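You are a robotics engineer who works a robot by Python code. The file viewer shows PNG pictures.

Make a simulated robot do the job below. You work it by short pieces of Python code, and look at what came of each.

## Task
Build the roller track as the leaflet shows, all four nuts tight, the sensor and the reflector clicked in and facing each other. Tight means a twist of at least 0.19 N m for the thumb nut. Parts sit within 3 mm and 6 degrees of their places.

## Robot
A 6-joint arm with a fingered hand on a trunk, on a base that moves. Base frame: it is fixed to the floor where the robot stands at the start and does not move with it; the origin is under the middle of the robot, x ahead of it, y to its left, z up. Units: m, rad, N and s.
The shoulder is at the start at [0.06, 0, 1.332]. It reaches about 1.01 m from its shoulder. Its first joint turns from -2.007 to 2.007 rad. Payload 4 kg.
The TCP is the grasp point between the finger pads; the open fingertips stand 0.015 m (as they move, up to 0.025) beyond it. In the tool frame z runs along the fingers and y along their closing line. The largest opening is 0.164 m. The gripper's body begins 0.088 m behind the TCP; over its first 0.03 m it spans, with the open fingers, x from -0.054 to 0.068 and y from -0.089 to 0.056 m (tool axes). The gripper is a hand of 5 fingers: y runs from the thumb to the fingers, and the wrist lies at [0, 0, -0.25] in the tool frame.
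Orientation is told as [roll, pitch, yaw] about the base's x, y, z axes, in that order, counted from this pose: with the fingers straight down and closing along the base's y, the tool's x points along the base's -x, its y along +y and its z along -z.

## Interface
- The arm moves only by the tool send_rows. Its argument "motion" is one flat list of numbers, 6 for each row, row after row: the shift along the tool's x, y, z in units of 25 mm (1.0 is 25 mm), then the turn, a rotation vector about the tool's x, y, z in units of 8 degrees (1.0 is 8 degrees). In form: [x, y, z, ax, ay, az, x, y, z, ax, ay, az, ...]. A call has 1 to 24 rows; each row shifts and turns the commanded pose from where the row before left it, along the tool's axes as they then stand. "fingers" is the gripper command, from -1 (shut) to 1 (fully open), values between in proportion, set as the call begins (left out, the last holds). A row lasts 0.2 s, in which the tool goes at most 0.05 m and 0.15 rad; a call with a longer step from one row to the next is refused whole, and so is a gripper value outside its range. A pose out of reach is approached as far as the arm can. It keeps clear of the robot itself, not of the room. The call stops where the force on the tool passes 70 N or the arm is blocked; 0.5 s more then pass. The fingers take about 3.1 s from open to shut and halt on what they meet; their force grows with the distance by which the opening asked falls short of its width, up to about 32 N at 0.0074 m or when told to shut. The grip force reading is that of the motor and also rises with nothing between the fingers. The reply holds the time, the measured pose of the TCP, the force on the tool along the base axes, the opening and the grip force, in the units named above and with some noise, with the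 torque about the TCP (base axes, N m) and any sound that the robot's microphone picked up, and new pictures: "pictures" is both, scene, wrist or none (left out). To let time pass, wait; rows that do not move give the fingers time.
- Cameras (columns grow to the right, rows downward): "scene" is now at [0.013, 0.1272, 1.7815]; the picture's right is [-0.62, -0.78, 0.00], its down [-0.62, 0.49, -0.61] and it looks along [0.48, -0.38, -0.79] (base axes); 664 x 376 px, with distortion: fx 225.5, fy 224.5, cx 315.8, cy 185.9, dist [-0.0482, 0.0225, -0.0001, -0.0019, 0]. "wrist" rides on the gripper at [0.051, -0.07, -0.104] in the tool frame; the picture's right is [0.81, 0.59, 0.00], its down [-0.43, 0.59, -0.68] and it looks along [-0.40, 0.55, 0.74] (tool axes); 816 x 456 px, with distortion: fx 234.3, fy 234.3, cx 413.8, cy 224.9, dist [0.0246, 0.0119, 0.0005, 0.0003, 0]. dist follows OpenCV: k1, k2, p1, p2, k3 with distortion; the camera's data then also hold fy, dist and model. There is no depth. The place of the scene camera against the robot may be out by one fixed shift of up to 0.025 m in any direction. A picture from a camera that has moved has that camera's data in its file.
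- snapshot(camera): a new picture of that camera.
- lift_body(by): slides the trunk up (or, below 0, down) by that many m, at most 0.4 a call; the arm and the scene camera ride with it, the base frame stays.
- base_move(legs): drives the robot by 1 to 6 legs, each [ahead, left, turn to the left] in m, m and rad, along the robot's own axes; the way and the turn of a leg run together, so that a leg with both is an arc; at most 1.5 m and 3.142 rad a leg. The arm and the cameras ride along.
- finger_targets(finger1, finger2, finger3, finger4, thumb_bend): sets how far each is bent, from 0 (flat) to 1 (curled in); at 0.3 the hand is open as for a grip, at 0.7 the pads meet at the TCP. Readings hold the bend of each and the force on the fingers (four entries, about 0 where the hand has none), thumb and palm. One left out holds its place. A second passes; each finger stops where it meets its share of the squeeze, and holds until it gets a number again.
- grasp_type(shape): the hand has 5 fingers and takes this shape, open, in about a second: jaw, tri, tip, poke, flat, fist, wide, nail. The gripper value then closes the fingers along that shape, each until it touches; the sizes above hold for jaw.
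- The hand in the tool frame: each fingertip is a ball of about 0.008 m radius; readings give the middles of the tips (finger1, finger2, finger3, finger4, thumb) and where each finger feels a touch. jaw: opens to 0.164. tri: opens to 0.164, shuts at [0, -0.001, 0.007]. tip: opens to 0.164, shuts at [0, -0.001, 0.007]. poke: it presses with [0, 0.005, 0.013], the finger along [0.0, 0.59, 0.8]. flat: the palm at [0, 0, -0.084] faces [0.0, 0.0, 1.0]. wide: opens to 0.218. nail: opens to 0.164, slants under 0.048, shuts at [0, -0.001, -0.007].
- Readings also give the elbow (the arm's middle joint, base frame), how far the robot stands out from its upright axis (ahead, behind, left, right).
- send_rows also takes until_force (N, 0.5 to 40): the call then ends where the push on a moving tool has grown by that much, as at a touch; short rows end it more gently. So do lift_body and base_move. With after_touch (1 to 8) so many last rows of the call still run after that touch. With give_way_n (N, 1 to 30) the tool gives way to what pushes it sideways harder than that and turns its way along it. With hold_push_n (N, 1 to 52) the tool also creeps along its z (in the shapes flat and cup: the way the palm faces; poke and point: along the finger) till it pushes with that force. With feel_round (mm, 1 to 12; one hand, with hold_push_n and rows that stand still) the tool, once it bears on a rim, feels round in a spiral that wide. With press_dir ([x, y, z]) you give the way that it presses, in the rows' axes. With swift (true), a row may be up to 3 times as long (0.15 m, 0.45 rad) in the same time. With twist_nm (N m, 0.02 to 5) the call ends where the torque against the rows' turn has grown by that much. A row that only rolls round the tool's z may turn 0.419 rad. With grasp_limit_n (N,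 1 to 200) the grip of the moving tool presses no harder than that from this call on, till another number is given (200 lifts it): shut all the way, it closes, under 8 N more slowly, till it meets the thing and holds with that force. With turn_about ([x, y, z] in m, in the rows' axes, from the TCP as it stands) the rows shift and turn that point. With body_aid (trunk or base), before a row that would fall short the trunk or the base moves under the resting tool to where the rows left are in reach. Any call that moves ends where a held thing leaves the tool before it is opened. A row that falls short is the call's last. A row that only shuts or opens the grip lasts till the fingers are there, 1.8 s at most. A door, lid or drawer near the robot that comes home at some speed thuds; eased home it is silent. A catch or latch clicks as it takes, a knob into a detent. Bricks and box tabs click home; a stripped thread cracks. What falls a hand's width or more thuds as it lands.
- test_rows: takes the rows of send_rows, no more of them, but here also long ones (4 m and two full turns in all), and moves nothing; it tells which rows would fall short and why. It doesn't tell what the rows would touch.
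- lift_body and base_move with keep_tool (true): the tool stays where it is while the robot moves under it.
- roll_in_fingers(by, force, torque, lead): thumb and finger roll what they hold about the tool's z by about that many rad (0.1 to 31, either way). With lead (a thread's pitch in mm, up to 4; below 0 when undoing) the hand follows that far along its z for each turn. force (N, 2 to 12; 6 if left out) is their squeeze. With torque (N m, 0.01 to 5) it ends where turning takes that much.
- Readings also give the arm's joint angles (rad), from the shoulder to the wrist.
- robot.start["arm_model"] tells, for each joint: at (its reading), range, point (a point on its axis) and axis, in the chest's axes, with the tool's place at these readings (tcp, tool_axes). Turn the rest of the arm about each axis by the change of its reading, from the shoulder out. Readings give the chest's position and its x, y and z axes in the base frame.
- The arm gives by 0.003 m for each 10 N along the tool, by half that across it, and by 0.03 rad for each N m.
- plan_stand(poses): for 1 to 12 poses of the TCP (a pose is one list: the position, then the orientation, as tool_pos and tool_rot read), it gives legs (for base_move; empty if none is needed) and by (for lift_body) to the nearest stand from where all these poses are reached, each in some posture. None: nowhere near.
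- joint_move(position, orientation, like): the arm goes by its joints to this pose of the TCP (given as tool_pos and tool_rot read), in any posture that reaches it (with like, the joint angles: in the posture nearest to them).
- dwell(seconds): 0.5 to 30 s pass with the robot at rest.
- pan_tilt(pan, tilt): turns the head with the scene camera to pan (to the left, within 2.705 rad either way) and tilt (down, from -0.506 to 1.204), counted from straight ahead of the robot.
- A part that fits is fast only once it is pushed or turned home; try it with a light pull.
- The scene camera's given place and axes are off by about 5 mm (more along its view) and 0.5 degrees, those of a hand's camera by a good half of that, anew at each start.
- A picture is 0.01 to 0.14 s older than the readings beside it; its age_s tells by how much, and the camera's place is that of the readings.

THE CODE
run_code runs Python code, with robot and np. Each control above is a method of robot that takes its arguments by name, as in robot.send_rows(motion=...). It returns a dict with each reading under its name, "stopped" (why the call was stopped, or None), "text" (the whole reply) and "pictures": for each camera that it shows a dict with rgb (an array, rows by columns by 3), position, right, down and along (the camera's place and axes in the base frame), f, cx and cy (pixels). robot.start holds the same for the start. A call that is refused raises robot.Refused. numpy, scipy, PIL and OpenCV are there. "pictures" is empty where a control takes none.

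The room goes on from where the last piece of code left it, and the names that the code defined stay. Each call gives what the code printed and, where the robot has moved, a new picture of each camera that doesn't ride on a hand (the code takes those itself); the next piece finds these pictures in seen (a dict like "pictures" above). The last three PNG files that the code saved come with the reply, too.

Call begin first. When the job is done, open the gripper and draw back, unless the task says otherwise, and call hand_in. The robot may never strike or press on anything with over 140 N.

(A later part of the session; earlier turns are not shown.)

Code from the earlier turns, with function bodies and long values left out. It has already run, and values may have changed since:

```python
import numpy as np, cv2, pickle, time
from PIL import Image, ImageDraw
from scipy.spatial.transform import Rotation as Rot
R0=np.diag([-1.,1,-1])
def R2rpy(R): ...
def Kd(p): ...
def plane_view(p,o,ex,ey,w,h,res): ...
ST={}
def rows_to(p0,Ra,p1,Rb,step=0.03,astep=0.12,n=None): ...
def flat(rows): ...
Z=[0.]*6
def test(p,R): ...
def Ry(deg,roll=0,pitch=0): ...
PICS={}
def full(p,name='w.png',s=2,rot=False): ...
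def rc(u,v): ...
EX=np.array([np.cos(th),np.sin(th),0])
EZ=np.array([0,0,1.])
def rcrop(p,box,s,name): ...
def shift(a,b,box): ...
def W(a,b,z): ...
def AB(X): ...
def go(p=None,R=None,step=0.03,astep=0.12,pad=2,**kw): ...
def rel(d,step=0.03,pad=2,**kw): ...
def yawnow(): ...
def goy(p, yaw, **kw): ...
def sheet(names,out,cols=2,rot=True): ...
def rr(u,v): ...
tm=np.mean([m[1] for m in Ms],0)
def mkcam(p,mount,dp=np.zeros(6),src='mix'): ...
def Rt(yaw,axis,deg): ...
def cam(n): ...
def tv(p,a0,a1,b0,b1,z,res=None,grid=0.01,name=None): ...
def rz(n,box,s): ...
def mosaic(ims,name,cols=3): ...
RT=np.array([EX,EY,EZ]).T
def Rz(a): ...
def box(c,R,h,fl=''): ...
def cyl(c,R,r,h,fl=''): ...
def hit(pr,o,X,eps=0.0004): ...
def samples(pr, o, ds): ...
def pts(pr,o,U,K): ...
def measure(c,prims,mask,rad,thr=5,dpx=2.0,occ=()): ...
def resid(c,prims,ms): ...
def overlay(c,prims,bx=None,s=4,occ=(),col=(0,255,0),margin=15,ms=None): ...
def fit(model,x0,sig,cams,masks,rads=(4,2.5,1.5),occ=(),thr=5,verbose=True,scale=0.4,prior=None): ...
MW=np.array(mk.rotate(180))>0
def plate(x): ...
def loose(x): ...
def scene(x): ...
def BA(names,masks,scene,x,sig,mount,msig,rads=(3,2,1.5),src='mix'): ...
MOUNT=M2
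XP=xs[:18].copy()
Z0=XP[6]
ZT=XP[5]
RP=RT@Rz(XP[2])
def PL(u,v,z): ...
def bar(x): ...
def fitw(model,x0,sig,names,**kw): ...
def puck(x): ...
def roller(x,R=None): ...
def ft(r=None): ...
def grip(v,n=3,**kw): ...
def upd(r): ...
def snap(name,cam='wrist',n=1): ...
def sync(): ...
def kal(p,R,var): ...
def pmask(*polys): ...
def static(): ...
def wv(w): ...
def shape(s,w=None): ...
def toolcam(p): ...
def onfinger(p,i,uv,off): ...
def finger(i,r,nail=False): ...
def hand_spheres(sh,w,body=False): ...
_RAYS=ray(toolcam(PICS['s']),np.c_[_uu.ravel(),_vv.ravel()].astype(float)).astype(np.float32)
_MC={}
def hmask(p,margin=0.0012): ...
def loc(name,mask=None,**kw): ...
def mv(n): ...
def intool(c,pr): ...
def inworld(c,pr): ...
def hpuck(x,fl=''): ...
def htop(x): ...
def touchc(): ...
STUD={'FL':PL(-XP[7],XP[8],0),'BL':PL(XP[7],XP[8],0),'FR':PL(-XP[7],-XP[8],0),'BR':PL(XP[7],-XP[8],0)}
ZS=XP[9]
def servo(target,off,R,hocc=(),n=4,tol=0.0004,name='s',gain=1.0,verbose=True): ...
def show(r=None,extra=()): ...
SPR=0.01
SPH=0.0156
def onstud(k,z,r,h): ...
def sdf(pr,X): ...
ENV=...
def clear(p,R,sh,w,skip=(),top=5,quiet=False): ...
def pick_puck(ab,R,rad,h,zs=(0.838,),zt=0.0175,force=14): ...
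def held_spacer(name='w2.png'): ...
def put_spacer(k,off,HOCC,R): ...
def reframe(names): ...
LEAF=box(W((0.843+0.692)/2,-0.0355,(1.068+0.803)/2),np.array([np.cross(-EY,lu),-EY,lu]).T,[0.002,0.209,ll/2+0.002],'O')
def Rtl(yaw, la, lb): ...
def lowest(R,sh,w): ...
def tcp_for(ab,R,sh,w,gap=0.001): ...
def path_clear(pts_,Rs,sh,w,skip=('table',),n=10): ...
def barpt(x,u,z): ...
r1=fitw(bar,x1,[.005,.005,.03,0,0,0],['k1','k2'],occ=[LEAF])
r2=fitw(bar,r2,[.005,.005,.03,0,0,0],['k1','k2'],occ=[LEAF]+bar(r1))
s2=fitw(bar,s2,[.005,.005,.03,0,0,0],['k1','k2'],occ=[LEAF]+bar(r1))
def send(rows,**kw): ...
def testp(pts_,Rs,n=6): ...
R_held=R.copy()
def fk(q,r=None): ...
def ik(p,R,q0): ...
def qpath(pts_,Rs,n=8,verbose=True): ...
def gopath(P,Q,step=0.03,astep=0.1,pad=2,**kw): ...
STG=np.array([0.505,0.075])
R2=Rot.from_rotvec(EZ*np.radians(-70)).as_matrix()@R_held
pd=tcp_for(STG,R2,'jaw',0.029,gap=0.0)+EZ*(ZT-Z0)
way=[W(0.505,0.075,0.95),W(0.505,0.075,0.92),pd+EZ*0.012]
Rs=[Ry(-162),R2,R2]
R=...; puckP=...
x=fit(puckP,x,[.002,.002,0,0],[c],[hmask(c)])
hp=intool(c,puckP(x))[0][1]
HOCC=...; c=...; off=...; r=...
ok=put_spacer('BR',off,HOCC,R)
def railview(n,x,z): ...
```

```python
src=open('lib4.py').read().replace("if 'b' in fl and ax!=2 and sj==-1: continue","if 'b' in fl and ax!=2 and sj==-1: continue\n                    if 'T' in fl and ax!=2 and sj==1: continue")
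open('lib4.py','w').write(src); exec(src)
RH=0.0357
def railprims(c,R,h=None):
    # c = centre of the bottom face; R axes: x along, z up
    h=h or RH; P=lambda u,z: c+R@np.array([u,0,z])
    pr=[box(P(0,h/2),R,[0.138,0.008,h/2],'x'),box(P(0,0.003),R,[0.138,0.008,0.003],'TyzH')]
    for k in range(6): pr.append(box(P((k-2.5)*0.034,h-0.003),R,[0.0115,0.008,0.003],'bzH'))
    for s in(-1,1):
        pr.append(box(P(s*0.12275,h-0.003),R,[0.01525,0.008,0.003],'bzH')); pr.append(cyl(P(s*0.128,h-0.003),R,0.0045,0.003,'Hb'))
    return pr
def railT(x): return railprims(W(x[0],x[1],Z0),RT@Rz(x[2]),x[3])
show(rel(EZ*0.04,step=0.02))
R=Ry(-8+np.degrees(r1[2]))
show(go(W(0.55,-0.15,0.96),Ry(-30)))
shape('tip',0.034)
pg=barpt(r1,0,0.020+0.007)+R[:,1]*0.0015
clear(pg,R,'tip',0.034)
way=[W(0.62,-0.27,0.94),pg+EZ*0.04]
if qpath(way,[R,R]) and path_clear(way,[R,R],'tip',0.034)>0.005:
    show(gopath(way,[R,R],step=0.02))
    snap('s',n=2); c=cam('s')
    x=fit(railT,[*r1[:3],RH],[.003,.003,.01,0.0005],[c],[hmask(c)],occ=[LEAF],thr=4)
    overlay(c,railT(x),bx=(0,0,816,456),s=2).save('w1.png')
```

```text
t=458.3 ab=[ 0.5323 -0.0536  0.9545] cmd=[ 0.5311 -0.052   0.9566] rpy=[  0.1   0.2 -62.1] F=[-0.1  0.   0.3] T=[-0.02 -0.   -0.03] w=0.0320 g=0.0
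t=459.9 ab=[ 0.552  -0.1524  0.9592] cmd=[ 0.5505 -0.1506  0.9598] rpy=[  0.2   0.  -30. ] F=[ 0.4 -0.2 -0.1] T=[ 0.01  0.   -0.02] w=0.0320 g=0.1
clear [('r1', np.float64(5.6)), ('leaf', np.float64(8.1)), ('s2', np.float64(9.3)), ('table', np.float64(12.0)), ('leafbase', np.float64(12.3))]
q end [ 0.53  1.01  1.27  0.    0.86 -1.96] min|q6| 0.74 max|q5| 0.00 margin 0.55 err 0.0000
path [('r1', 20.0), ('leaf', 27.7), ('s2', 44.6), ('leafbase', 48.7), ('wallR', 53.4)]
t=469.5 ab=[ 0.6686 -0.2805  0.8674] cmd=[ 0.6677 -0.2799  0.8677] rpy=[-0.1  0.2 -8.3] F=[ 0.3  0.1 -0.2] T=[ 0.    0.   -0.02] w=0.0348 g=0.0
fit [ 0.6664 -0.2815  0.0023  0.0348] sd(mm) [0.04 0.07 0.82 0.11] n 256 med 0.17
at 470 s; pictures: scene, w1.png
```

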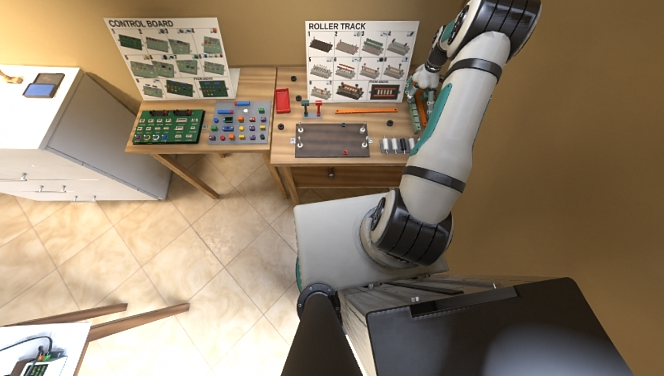

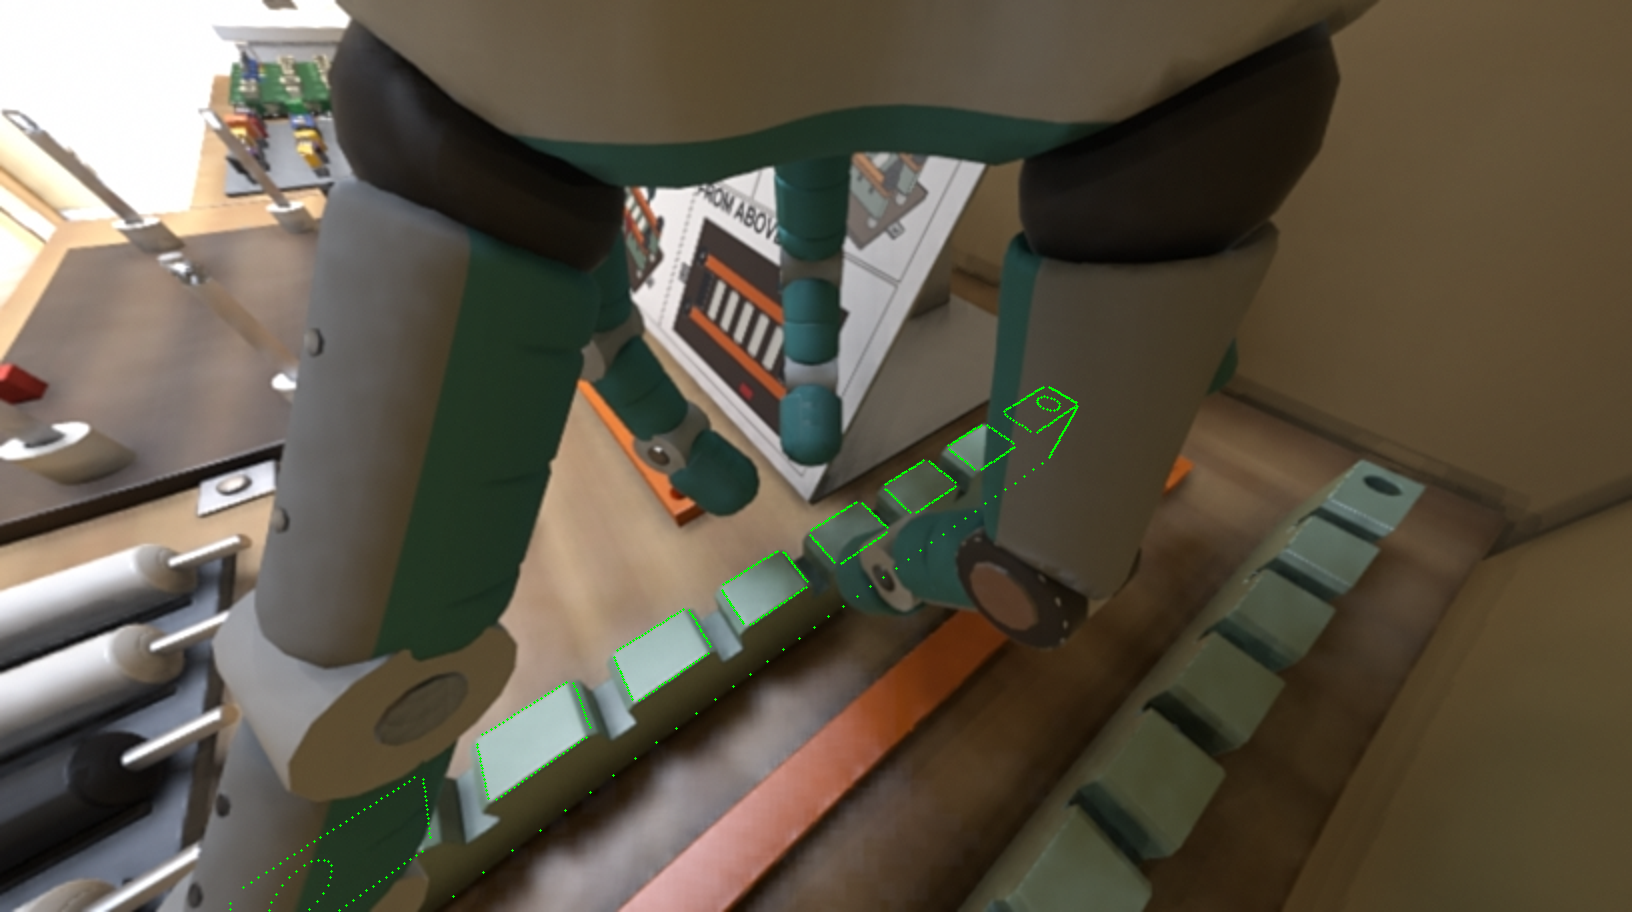

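```python
Rr=RT@Rz(x[2]); o=W(x[0],x[1],Z0+0.042)+Rr@np.array([-0.09,-0.008,0])
im=Image.fromarray(plane_view(c,o,Rr[:,0],-EZ,0.09,0.045,0.00006)); d=ImageDraw.Draw(im,'RGBA')
for zz in range(0,42,2): d.line([(0,(42-zz)/0.06),(1500,(42-zz)/0.06)],fill=(255,255,0,50)); d.text((2,(42-zz)/0.06),str(zz),fill=(255,255,0,255))
for u in range(-90,0,2): d.line([((u+90)/0.06,0),((u+90)/0.06,750)],fill=(255,255,0,50)); d.text(((u+90)/0.06,2),str(u),fill=(255,255,0,255))
im.save('w2.png')
ST['cp']=c['TP'].copy(); ST['cR']=c['TR'].copy()
R=Ry(-8+np.degrees(x[2])); pg=barpt(x,0,0.019+0.007)+R[:,1]*0.0015
r=go(pg,R,step=0.005,until_force=3); show(r)
if not r['stopped']:
    r=grip(-1,n=6,grasp_limit_n=24); show(r,['finger forces','touch']); ft()
    r=upd(robot.finger_targets(finger1=0.4,finger4=0.4)); show(r,['finger forces','touch']); ft()
    r=send([Z]*5); show(r,['finger forces','touch']); ft()
    p=snap('s',n=2); full(p,'w1.png',rot=True)
```

```text
t=471.9 ab=[ 0.6662 -0.2801  0.8278] cmd=[ 0.6663 -0.28    0.8272] rpy=[-0.2 -0.2 -7.7] F=[-0.1 -0.  -0.4] T=[-0.03 -0.    0.04] w=0.0348 g=0.0
t=474.2 ab=[ 0.6663 -0.28    0.8276] cmd=[ 0.6663 -0.28    0.8272] rpy=[-0.2 -0.2 -7.7] F=[-0.  0.  0.] T=[ 0.02 -0.01  0.02] w=0.0164 g=23.4 | finger forces: [0.1, 11.4, 11.6, 0.1, 22.6, 0.1] | touch: [None, [0.0065, 0.0066, 0.0053], [-0.0067, 0.0063, 0.0049], None, [-0.0006, -0.0093, 0.005]]
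tip w 0.0164 bend [0.24, 0.68, 0.68, 0.18, 0.66] [[92.9, -30.5, 3.2], [7.3, 11.7, 5.5], [-6.8, 11.7, 4.5], [-98.8, -32.8, 1.3], [0.1, -14.0, 5.6]]
t=475.2 ab=[ 0.6662 -0.2801  0.8276] cmd=[ 0.6663 -0.28    0.8272] rpy=[-0.2 -0.2 -7.7] F=[-0.   0.  -0.2] T=[-0.    0.01  0.  ] w=0.0660 g=24.7 | finger forces: [0.0, 12.3, 12.3, 0.1, 24.1, 0.0] | touch: [None, [0.0071, 0.0068, 0.0054], [-0.0073, 0.0069, 0.005], None, [0.0003, -0.0089, 0.0043]]
fingers w 0.066 bend [0.33, 0.68, 0.68, 0.26, 0.66] [[80.4, -26.5, 7.0], [7.3, 11.7, 5.5], [-6.8, 11.7, 4.5], [-89.9, -29.3, 4.8], [0.1, -14.0, 5.6]]
t=476.3 ab=[ 0.6663 -0.28    0.8276] cmd=[ 0.6663 -0.28    0.8272] rpy=[-0.2 -0.2 -7.7] F=[-0.1  0.1  0. ] T=[-0.   -0.05  0.02] w=0.0651 g=24.5 | finger forces: [0.1, 12.4, 12.4, 0.0, 24.1, 0.1] | touch: [None, [0.0072, 0.0068, 0.0055], [-0.007, 0.0078, 0.0048], None, [0.0003, -0.009, 0.0042]]
fingers w 0.0651 bend [0.33, 0.68, 0.68, 0.27, 0.66] [[78.5, -27.0, 6.9], [7.3, 11.7, 5.5], [-6.8, 11.7, 4.5], [-88.7, -29.4, 5.7], [0.1, -14.0, 5.6]]
at 476 s; pictures: scene, w2.png, w1.png
```

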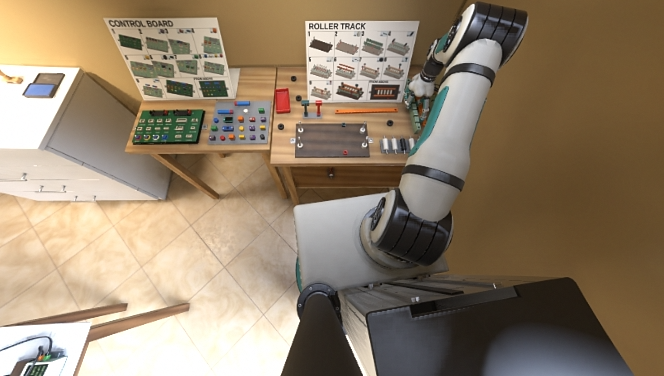

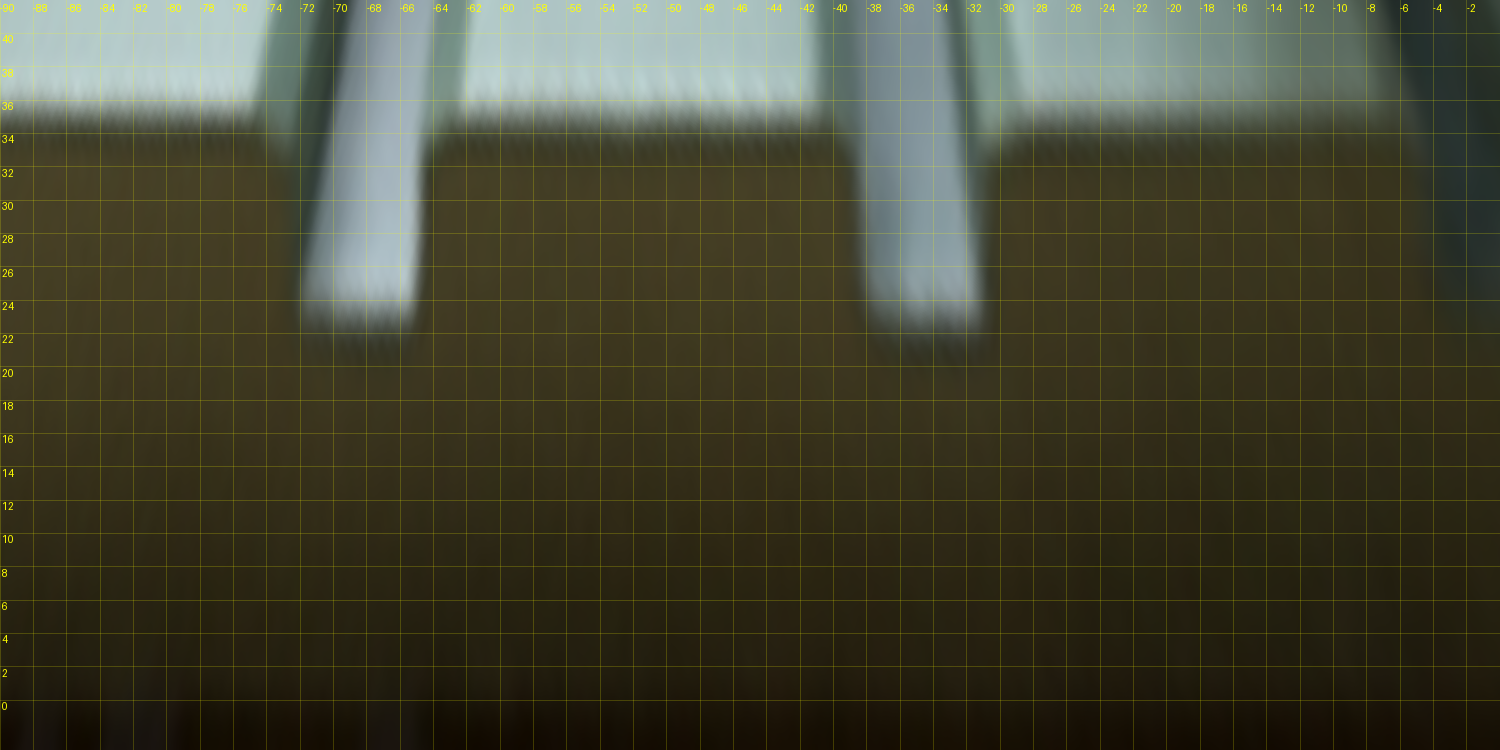

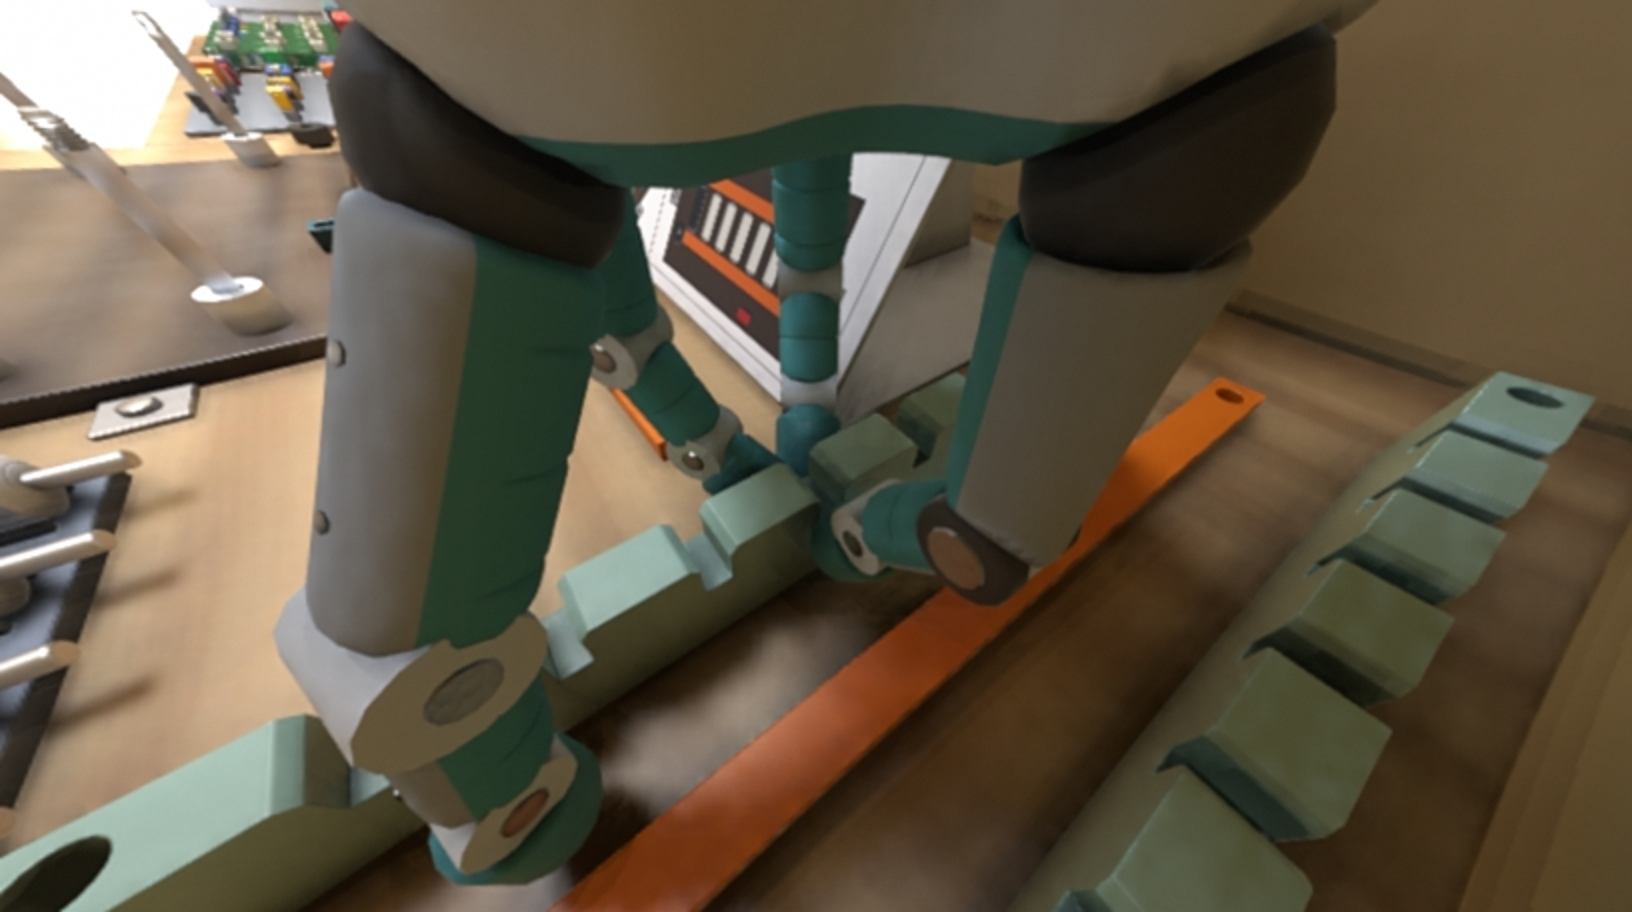

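```python
lib8=r'''
def spheres_tips(tips,nail=False):
    C=[];Rr=[]
    for i in range(5):
        t=np.array(tips[i]); r=np.hypot(t[0],t[1]); J=finger(i,r,nail and i in(1,2,4)); J[3][2]=t[2]
        for k,(r0,r1) in enumerate([(0.0105,0.0105),(0.0095,0.009),(0.0088,0.008)]):
            for u in np.linspace(0,1,14 if k==0 else 8): C.append(J[k]*(1-u)+J[k+1]*u);Rr.append(r0*(1-u)+r1*u)
    return np.array(C),np.array(Rr)
_PALM=pmask([(160,0),(672,0),(672,60),(640,110),(520,100),(500,87),(430,82),(340,98),(200,110),(160,50)])
_hm0=hmask
def hmask(p,margin=0.0012):
    if 'tips' not in p or p['shape'] in('jaw','wide'): return MW if p['shape']=='wide' else _hm0(p,margin)
    key=(tuple(np.round(np.hypot(*np.array(p['tips'])[:,:2].T)/0.002).astype(int)),p['shape']=='nail',margin)
    if key in _MC: return _MC[key]
    C,Rr=spheres_tips(p['tips'],p['shape']=='nail'); o=tm+MOUNT[:3]; m=np.ones(len(_RAYS),bool)
    for c,r in zip(C,Rr):
        d=c-o; n=np.linalg.norm(d); r=r+margin+(0.001 if n<0.09 else 0)
        m&=_RAYS@(d/n).astype(np.float32)<np.sqrt(max(0,1-(r/n)**2))
    if len(_MC)>200: _MC.clear()
    _MC[key]=m.reshape(456,816)&_PALM
    return _MC[key]
_snap1=snap
def snap(name,cam='wrist',n=1):
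    p=_snap1(name,cam,n); p['tips']=ST['r']['fingertips']; return p
def poseT(x): return np.array(x[:3]),Rot.from_rotvec(x[3:6]).as_matrix()@R0
def hrail(x): return railprims(*poseT(x),x[6])
'''
open('lib8.py','w').write(lib8); exec(lib8)
RH=0.035
p=snap('g0',n=3); t=toolcam(p); c=cam('g0')
xt=fit(railT,[*x[:3],RH],[.003,.003,.01,0.0005],[c],[hmask(c)],thr=4)
cc=c['TR'].T@(W(xt[0],xt[1],Z0)-c['TP']); Rh=c['TR'].T@RT@Rz(xt[2]); xh0=np.r_[cc,Rot.from_matrix(Rh@R0.T).as_rotvec(),RH]; print(xh0)
xa=fit(hrail,xh0,[.002,.002,.001,.02,.01,.01,0],[t],[hmask(p)],thr=4)
F0=send([Z]*6)['mean force']
show(rel(EZ*0.012,step=0.003),['finger forces']); print('weight',np.array(send([Z]*8)['mean force'])-F0)
show(rel(EZ*0.04-EX*0.01,step=0.008))
p=snap('g1',n=3); t=toolcam(p)
xh=fit(hrail,xa,[.002,.002,.001,.02,.01,.01,0],[t],[hmask(p)],thr=4)
overlay(t,hrail(xh),bx=(0,150,560,456),s=3).save('w1.png')
```

```text
fit [ 0.6665 -0.2815  0.0014  0.0352] sd(mm) [0.06 0.08 0.57 0.09] n 240 med 0.28
[-0.0008 -0.0009  0.0273 -0.0018  0.0037  0.0044  0.035 ]
fit [-0.0008 -0.0003  0.0271 -0.0167  0.0046  0.0038  0.035 ] sd(mm) [0.06 0.15 0.13 3.19 2.13 1.59 0.  ] n 241 med 0.18
t=479.1 ab=[ 0.6657 -0.2799  0.8397] cmd=[ 0.6662 -0.28    0.8393] rpy=[-0.2 -0.2 -7.7] F=[ 0.1 -0.2 -1.2] T=[-0.01 -0.02  0.01] w=0.0651 g=24.6 | finger forces: [0.0, 12.3, 12.4, 0.1, 24.1, 0.0]
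weight [ 0.17  0.12 -0.95]
t=482.5 ab=[ 0.654  -0.2802  0.8783] cmd=[ 0.6557 -0.28    0.8791] rpy=[-0.2 -0.3 -7.7] F=[ 0.4 -0.2 -1.1] T=[ 0.03  0.03 -0.01] w=0.0651 g=24.5
fit [-0.001  -0.0001  0.0274 -0.0193  0.0123  0.      0.035 ] sd(mm) [0.05 0.13 0.14 2.48 1.81 1.34 0.  ] n 241 med 0.11
at 483 s; pictures: scene, w1.png
```

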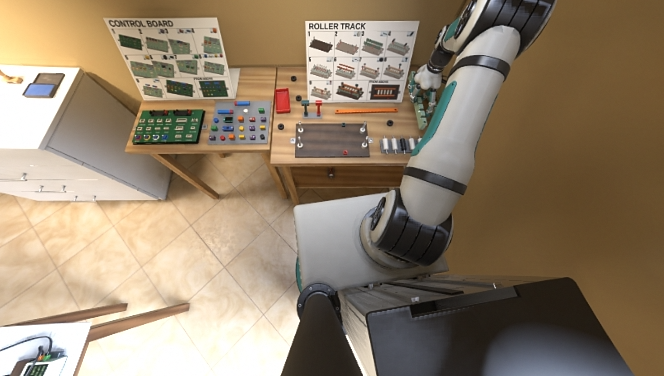

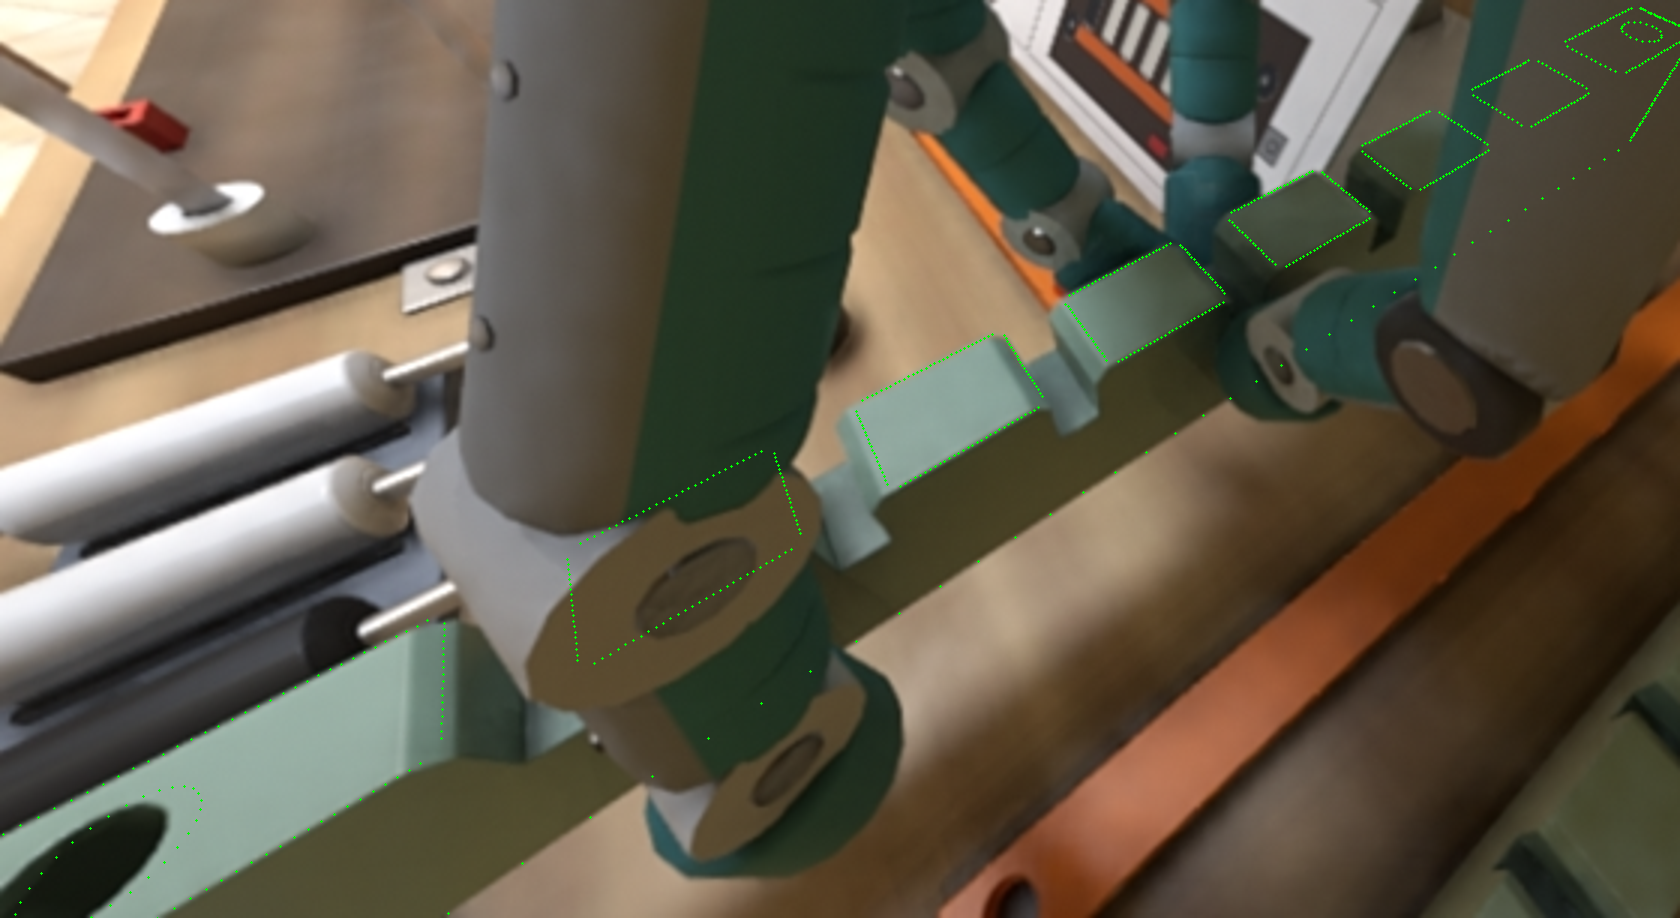

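```python
RD=[0.0105,0.034,0.128,0.0045,0.008]
def railprims(c,R,h=None,D=None):
    h=h or RH; th,pt,hu,hr,hw=RD if D is None else D; P=lambda u,z: c+R@np.array([u,0,z])
    pr=[box(P(0,h/2),R,[0.138,hw,h/2],'x'),box(P(0,0.003),R,[0.138,hw,0.003],'TyzH')]
    for k in range(6): pr.append(box(P((k-2.5)*pt,h-0.003),R,[th,hw,0.003],'bzH'))
    e=3.5*pt-th
    for s in(-1,1):
        pr.append(box(P(s*(e+0.138)/2,h-0.003),R,[(0.138-e)/2,hw,0.003],'bzH')); pr.append(cyl(P(s*hu,h-0.003),R,hr,0.003,'Hb'))
    return pr
def hrailD(x): return railprims(*poseT(x),x[6],x[7:])
p0=PICS['g0']; t0=toolcam(p0)
x0=np.r_[xh0,RD]; x0[0]+=0.0008
xa=fit(hrailD,x0,[.002,.002,.001,.02,.005,.01,0.0005,0.0005,0,0,0.0003,0.0002],[t0],[hmask(p0)],thr=4,rads=(8,5,3,1.5))
xb=fit(hrailD,xa,[.002,.002,.001,.02,.01,.01,0,0,0,0,0,0],[t],[hmask(p)],thr=4,rads=(8,5,3,1.5))
mosaic([overlay(t0,hrailD(xa),bx=(0,180,560,456),s=3),overlay(t,hrailD(xb),bx=(0,180,560,456),s=3)],'w1.png',1)
```

```text
fit [ 0.0004 -0.0012  0.0258 -0.0241  0.0009  0.0063  0.0353  0.011   0.034   0.128   0.0047  0.0079] sd(mm) [0.04 0.21 0.42 5.45 1.38 1.09 0.41 0.04 0.   0.   0.06 0.04] n 238 med 0.11
fit [ 0.0005 -0.0009  0.0261 -0.0279  0.004   0.0055  0.0353  0.011   0.034   0.128   0.0047  0.0079] sd(mm) [0.04 0.12 0.12 2.51 1.36 1.   0.   0.   0.   0.   0.   0.  ] n 238 med 0.15
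at 483 s; pictures: w1.png
```

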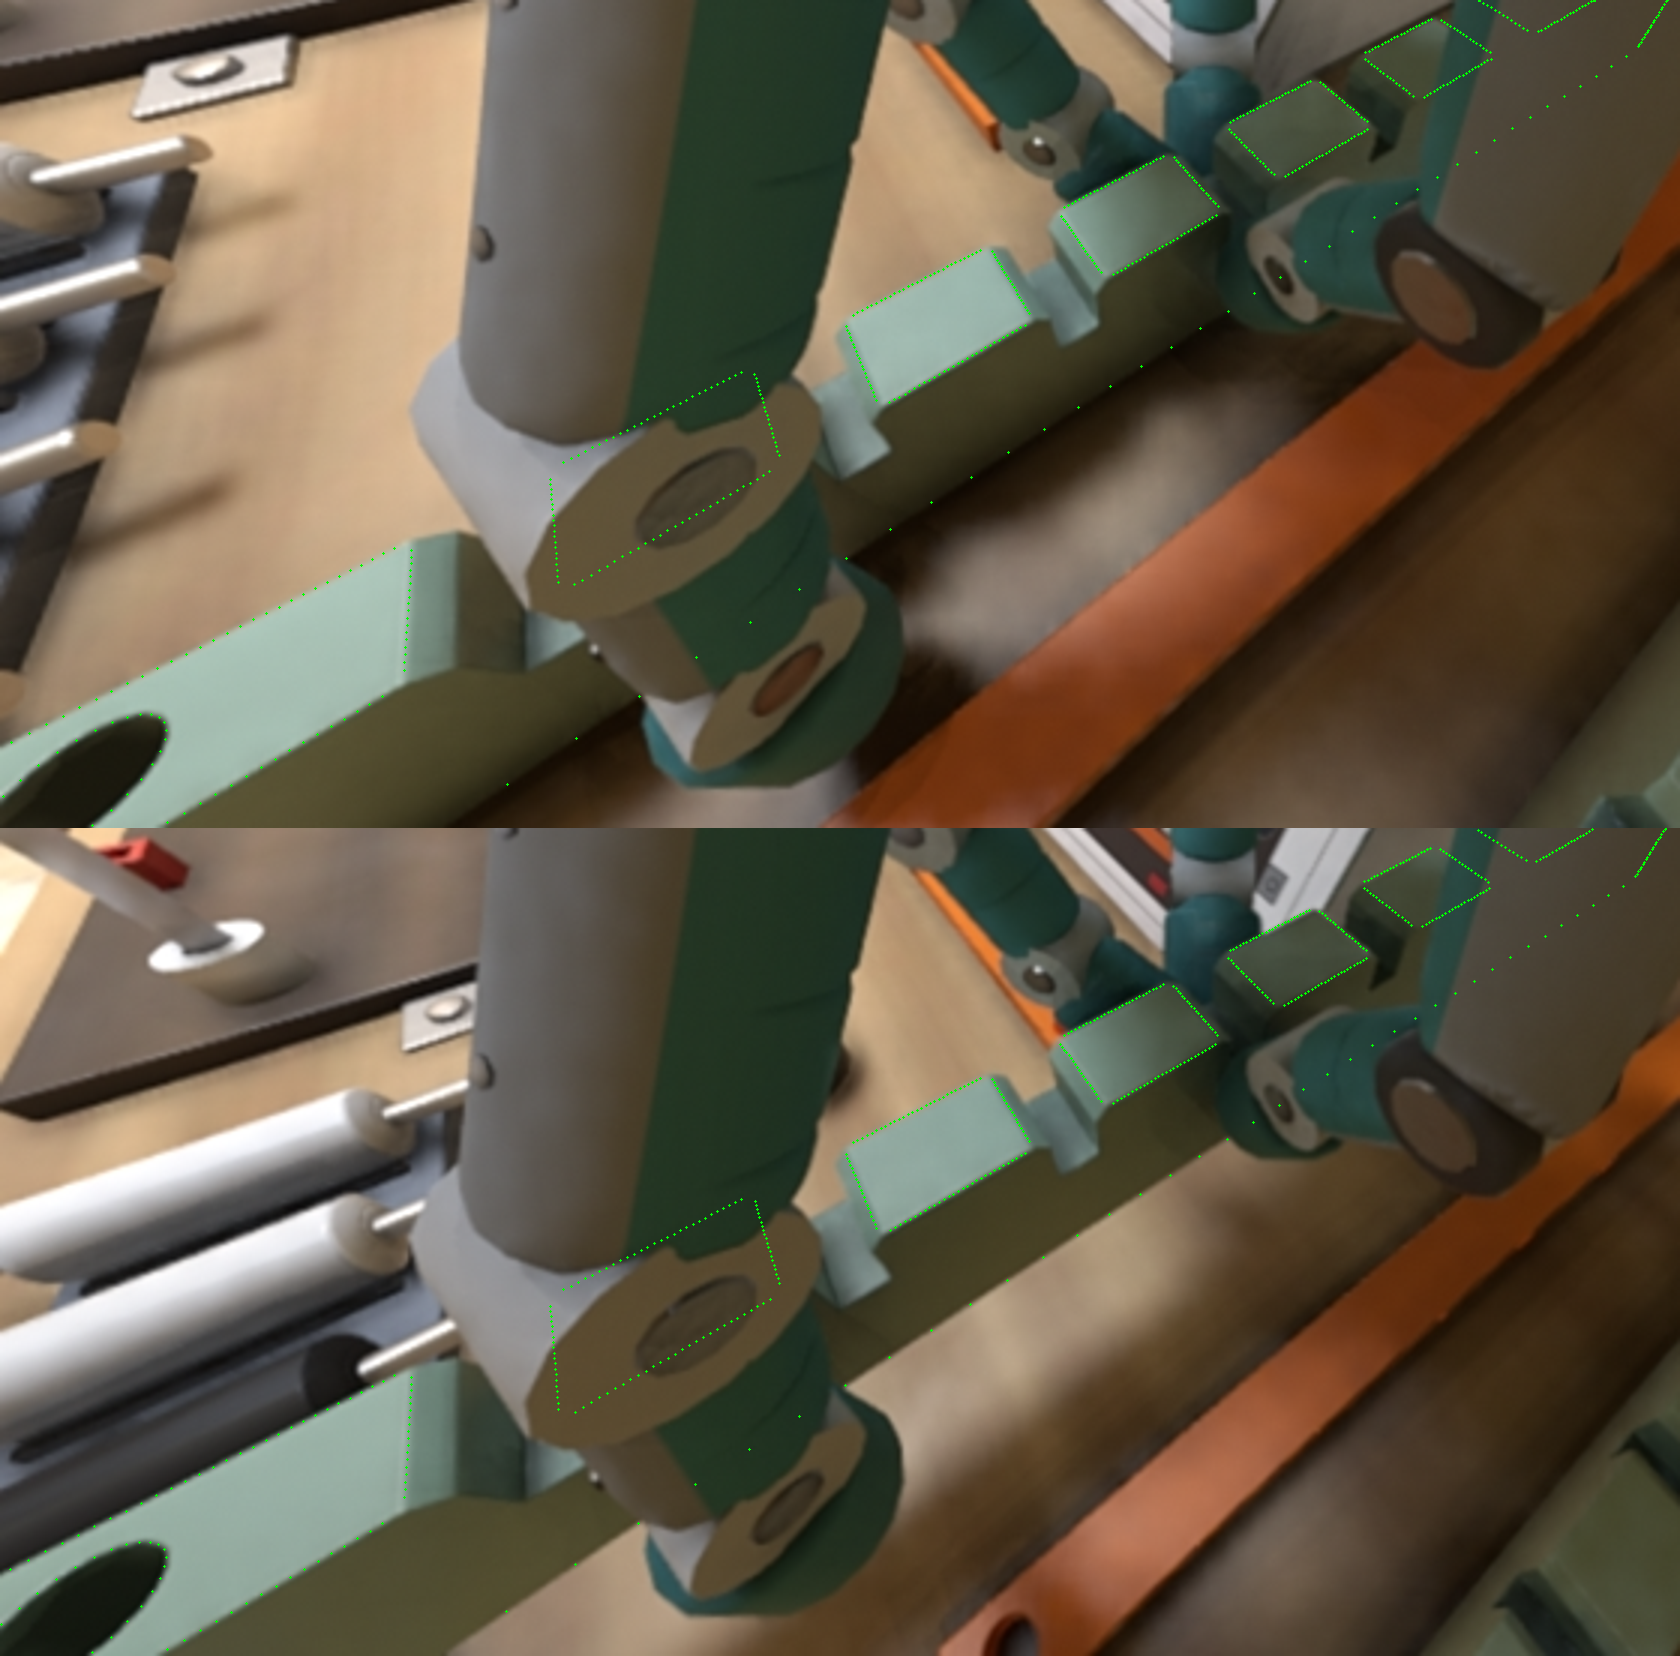

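```python
RD[:]=[0.011,0.034,0.128,0.0047,0.008]; RH=0.0355
HELD=[None]
_hs0=hand_spheres
def hand_spheres(sh,w,body=False):
    if sh=='now':
        C,Rr=spheres_tips(ST['r']['fingertips'],ST.get('nail',False)); C2,R2_=_hs0('jaw',0.02,True); C=np.r_[C,C2[150:]];Rr=np.r_[Rr,R2_[150:]]
    else: C,Rr=_hs0(sh,w,body)
    if body and HELD[0] is not None: C=np.r_[C,HELD[0][0]];Rr=np.r_[Rr,HELD[0][1]]
    return C,Rr
def hold_bar(xh,h):
    c,Rh=poseT(xh); C=[c+Rh@np.array([u,0,z]) for u in np.linspace(-0.13,0.13,27) for z in ([0.008,h-0.008] if h>0.02 else [h/2])]; HELD[0]=(np.array(C),np.full(len(C),0.009))
xh=xb[:7].copy(); hold_bar(xh,RH); del ENV['r1']
def tool_for(cw,Rw,xh):
    c,Rh=poseT(xh); Rt_=Rw@Rh.T; return cw-Rt_@c,Rt_
RW=RP@Rz(np.pi/2)     # held x axis -> +b at yaw -98
pt,Rt_=tool_for(PL(XP[7],0,ZS+0.03),RW,xh); print(AB(pt),np.degrees(R2rpy(Rt_)))
way=[W(0.64,-0.28,0.95),W(0.54,-0.25,0.96),W(0.53,-0.13,0.96),W(0.53,-0.08,0.96),pt+EZ*0.02,pt]; Rs=[R,R,Ry(-50),Ry(-98),Rt_,Rt_]
if qpath(way,Rs) and path_clear(way,Rs,'now',0)>0.01:
    r=gopath(way,Rs,step=0.015,astep=0.06); show(r,['finger forces'])
    p=snap('s',n=3); t=toolcam(p)
    xh=fit(hrail,xh,[.002,.002,.001,.02,.01,.01,0],[t],[hmask(p)],thr=4,rads=(5,3,1.5))
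    c=loc('s',occ=inworld(cam('s'),hrail(xh)))
    overlay(c,static()+inworld(c,hrail(xh)),bx=(0,0,816,456),s=2).save('w1.png')
```

```text
[0.5316 0.075  0.9358] [-1.5998 -0.2265 82.5283]
q end [-0.08  0.49  2.02 -0.    0.61  3.36] min|q6| 0.61 max|q5| 0.03 margin -0.36 err 0.0000
at 483 s; pictures: none, as the robot has not moved
```

```python
RW=RP@Rz(-np.pi/2)
pt,Rt_=tool_for(PL(XP[7],0,ZS+0.03),RW,xh); print(AB(pt),np.degrees(R2rpy(Rt_)))
way=[W(0.64,-0.28,0.95),W(0.54,-0.25,0.96),W(0.53,-0.13,0.96),W(0.53,-0.08,0.96),pt+EZ*0.02,pt]; Rs=[R,R,Ry(-50),Ry(-98),Rt_,Rt_]
if qpath(way,Rs) and path_clear(way,Rs,'now',0)>0.01:
    r=gopath(way,Rs,step=0.015,astep=0.06); show(r,['finger forces'])
    p=snap('s',n=3); t=toolcam(p)
    xh=fit(hrail,xh,[.002,.002,.001,.02,.01,.01,0],[t],[hmask(p)],thr=4,rads=(5,3,1.5))
    c=loc('s',occ=inworld(cam('s'),hrail(xh)))
    overlay(c,static()+inworld(c,hrail(xh)),bx=(0,0,816,456),s=2).save('w1.png')
```

```text
[0.5349 0.0743 0.9358] [ -1.5998  -0.2265 -97.4717]
q end [-0.08  0.52  1.96  0.    0.69  0.21] min|q6| 0.68 max|q5| 0.00 margin 0.49 err 0.0000
path [('leaf', 24.5), ('plate', 29.0), ('rollers', 43.7), ('wallR', 52.9), ('s2', 58.5)]
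t=494.9 ab=[0.5349 0.0729 0.9331] cmd=[0.5344 0.0733 0.935 ] rpy=[ -1.4  -0.1 -97.3] F=[ 0.3  0.  -1.3] T=[ 0.01  0.02 -0.01] w=0.0650 g=24.3 | finger forces: [0.1, 12.2, 12.4, 0.0, 23.8, 0.1]
fit [ 0.0004 -0.0008  0.0263 -0.0298  0.0061  0.002   0.0353] sd(mm) [0.05 0.13 0.12 3.21 1.53 1.2  0.  ] n 229 med 0.28
loc s TP [0.5342 0.0739 0.9342] -cmd [-0.1  0.6 -0.7] rot [ 1.2 -2.4  1.5] sd [0.16 0.19 0.21 1.25 1.18 0.49] n 194 med 0.24
at 495 s; pictures: scene, w1.png
```

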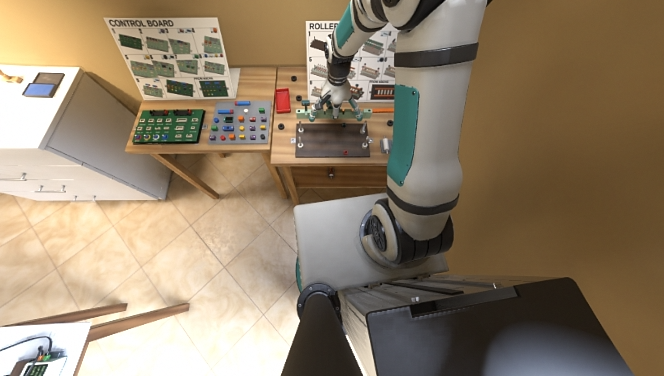

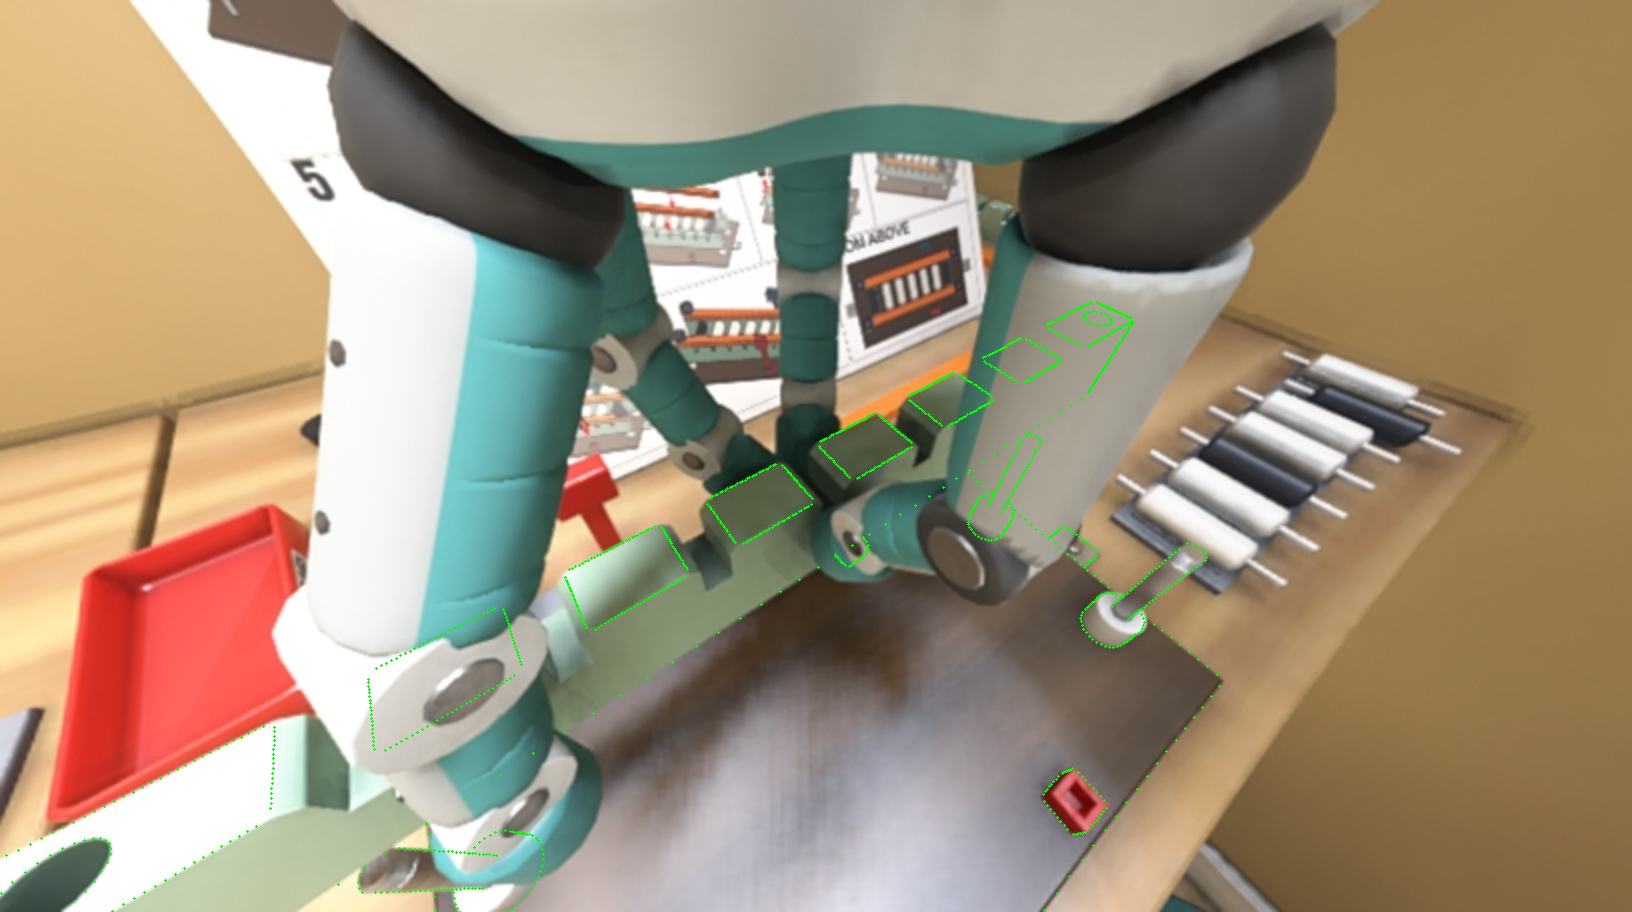

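```python
def servo6(cw,Rw,xh,model,n=5,tol=0.0006,half=0.128,gain=0.8,name='s',verbose=True):
    ch,Rh=poseT(xh)
    for i in range(n+1):
        snap(name,n=1); c=loc(name,occ=inworld(cam(name),model(xh)),update=False,verbose=False)
        cn=c['TP']+c['TR']@ch; Rn=c['TR']@Rh; e=cw-cn; er=Rot.from_matrix(Rw@Rn.T).as_rotvec()
        ends=[AB(e+(Rw[:,0]-Rn[:,0])*s*half)*1000 for s in(-1,1)]
        if verbose: print(' ends err mm',np.round(ends[0],1),np.round(ends[1],1),'rot mrad',np.round(AB(er)*1000,1))
        ST['cp']=c['TP'].copy(); ST['cR']=c['TR'].copy(); ST['P']=0.05
        if max(np.hypot(*q[:2]) for q in ends)<tol*1000 or i==n: break
        Rt2=Rot.from_rotvec(er*gain).as_matrix()@c['TR']; r=go(cn+e*gain-Rt2@ch,Rt2,pad=3)
        if r['stopped']: show(r); break
    return c
xh[3:6]=(xh[3:6]+xb[3:6])/2
pt,Rt_=tool_for(PL(XP[7],0,ZS+0.006),RW,xh)
show(go(pt,Rt_,step=0.005))
c=servo6(PL(XP[7],0,ZS+0.004),RW,xh,hrail,n=6)
overlay(c,static()+inworld(c,hrail(xh)),bx=(0,0,816,456),s=2).save('w1.png')
```

```text
t=496.4 ab=[0.5342 0.0748 0.914 ] cmd=[0.5347 0.0744 0.9122] rpy=[ -1.8  -0.2 -97.6] F=[-0.1 -0.3 -0.9] T=[-0.02 -0.    0.  ] w=0.0650 g=24.9
 ends err mm [ 0.1 -1.2 -4.3] [ 0.2 -1.2 -4. ] rot mrad [-1.2 -2.7  0.4]
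 ends err mm [ 0.1 -0.2 -1. ] [ 0.2 -0.2 -0.7] rot mrad [-1.4 -3.8  0.4]
at 497 s; pictures: scene, w1.png
```

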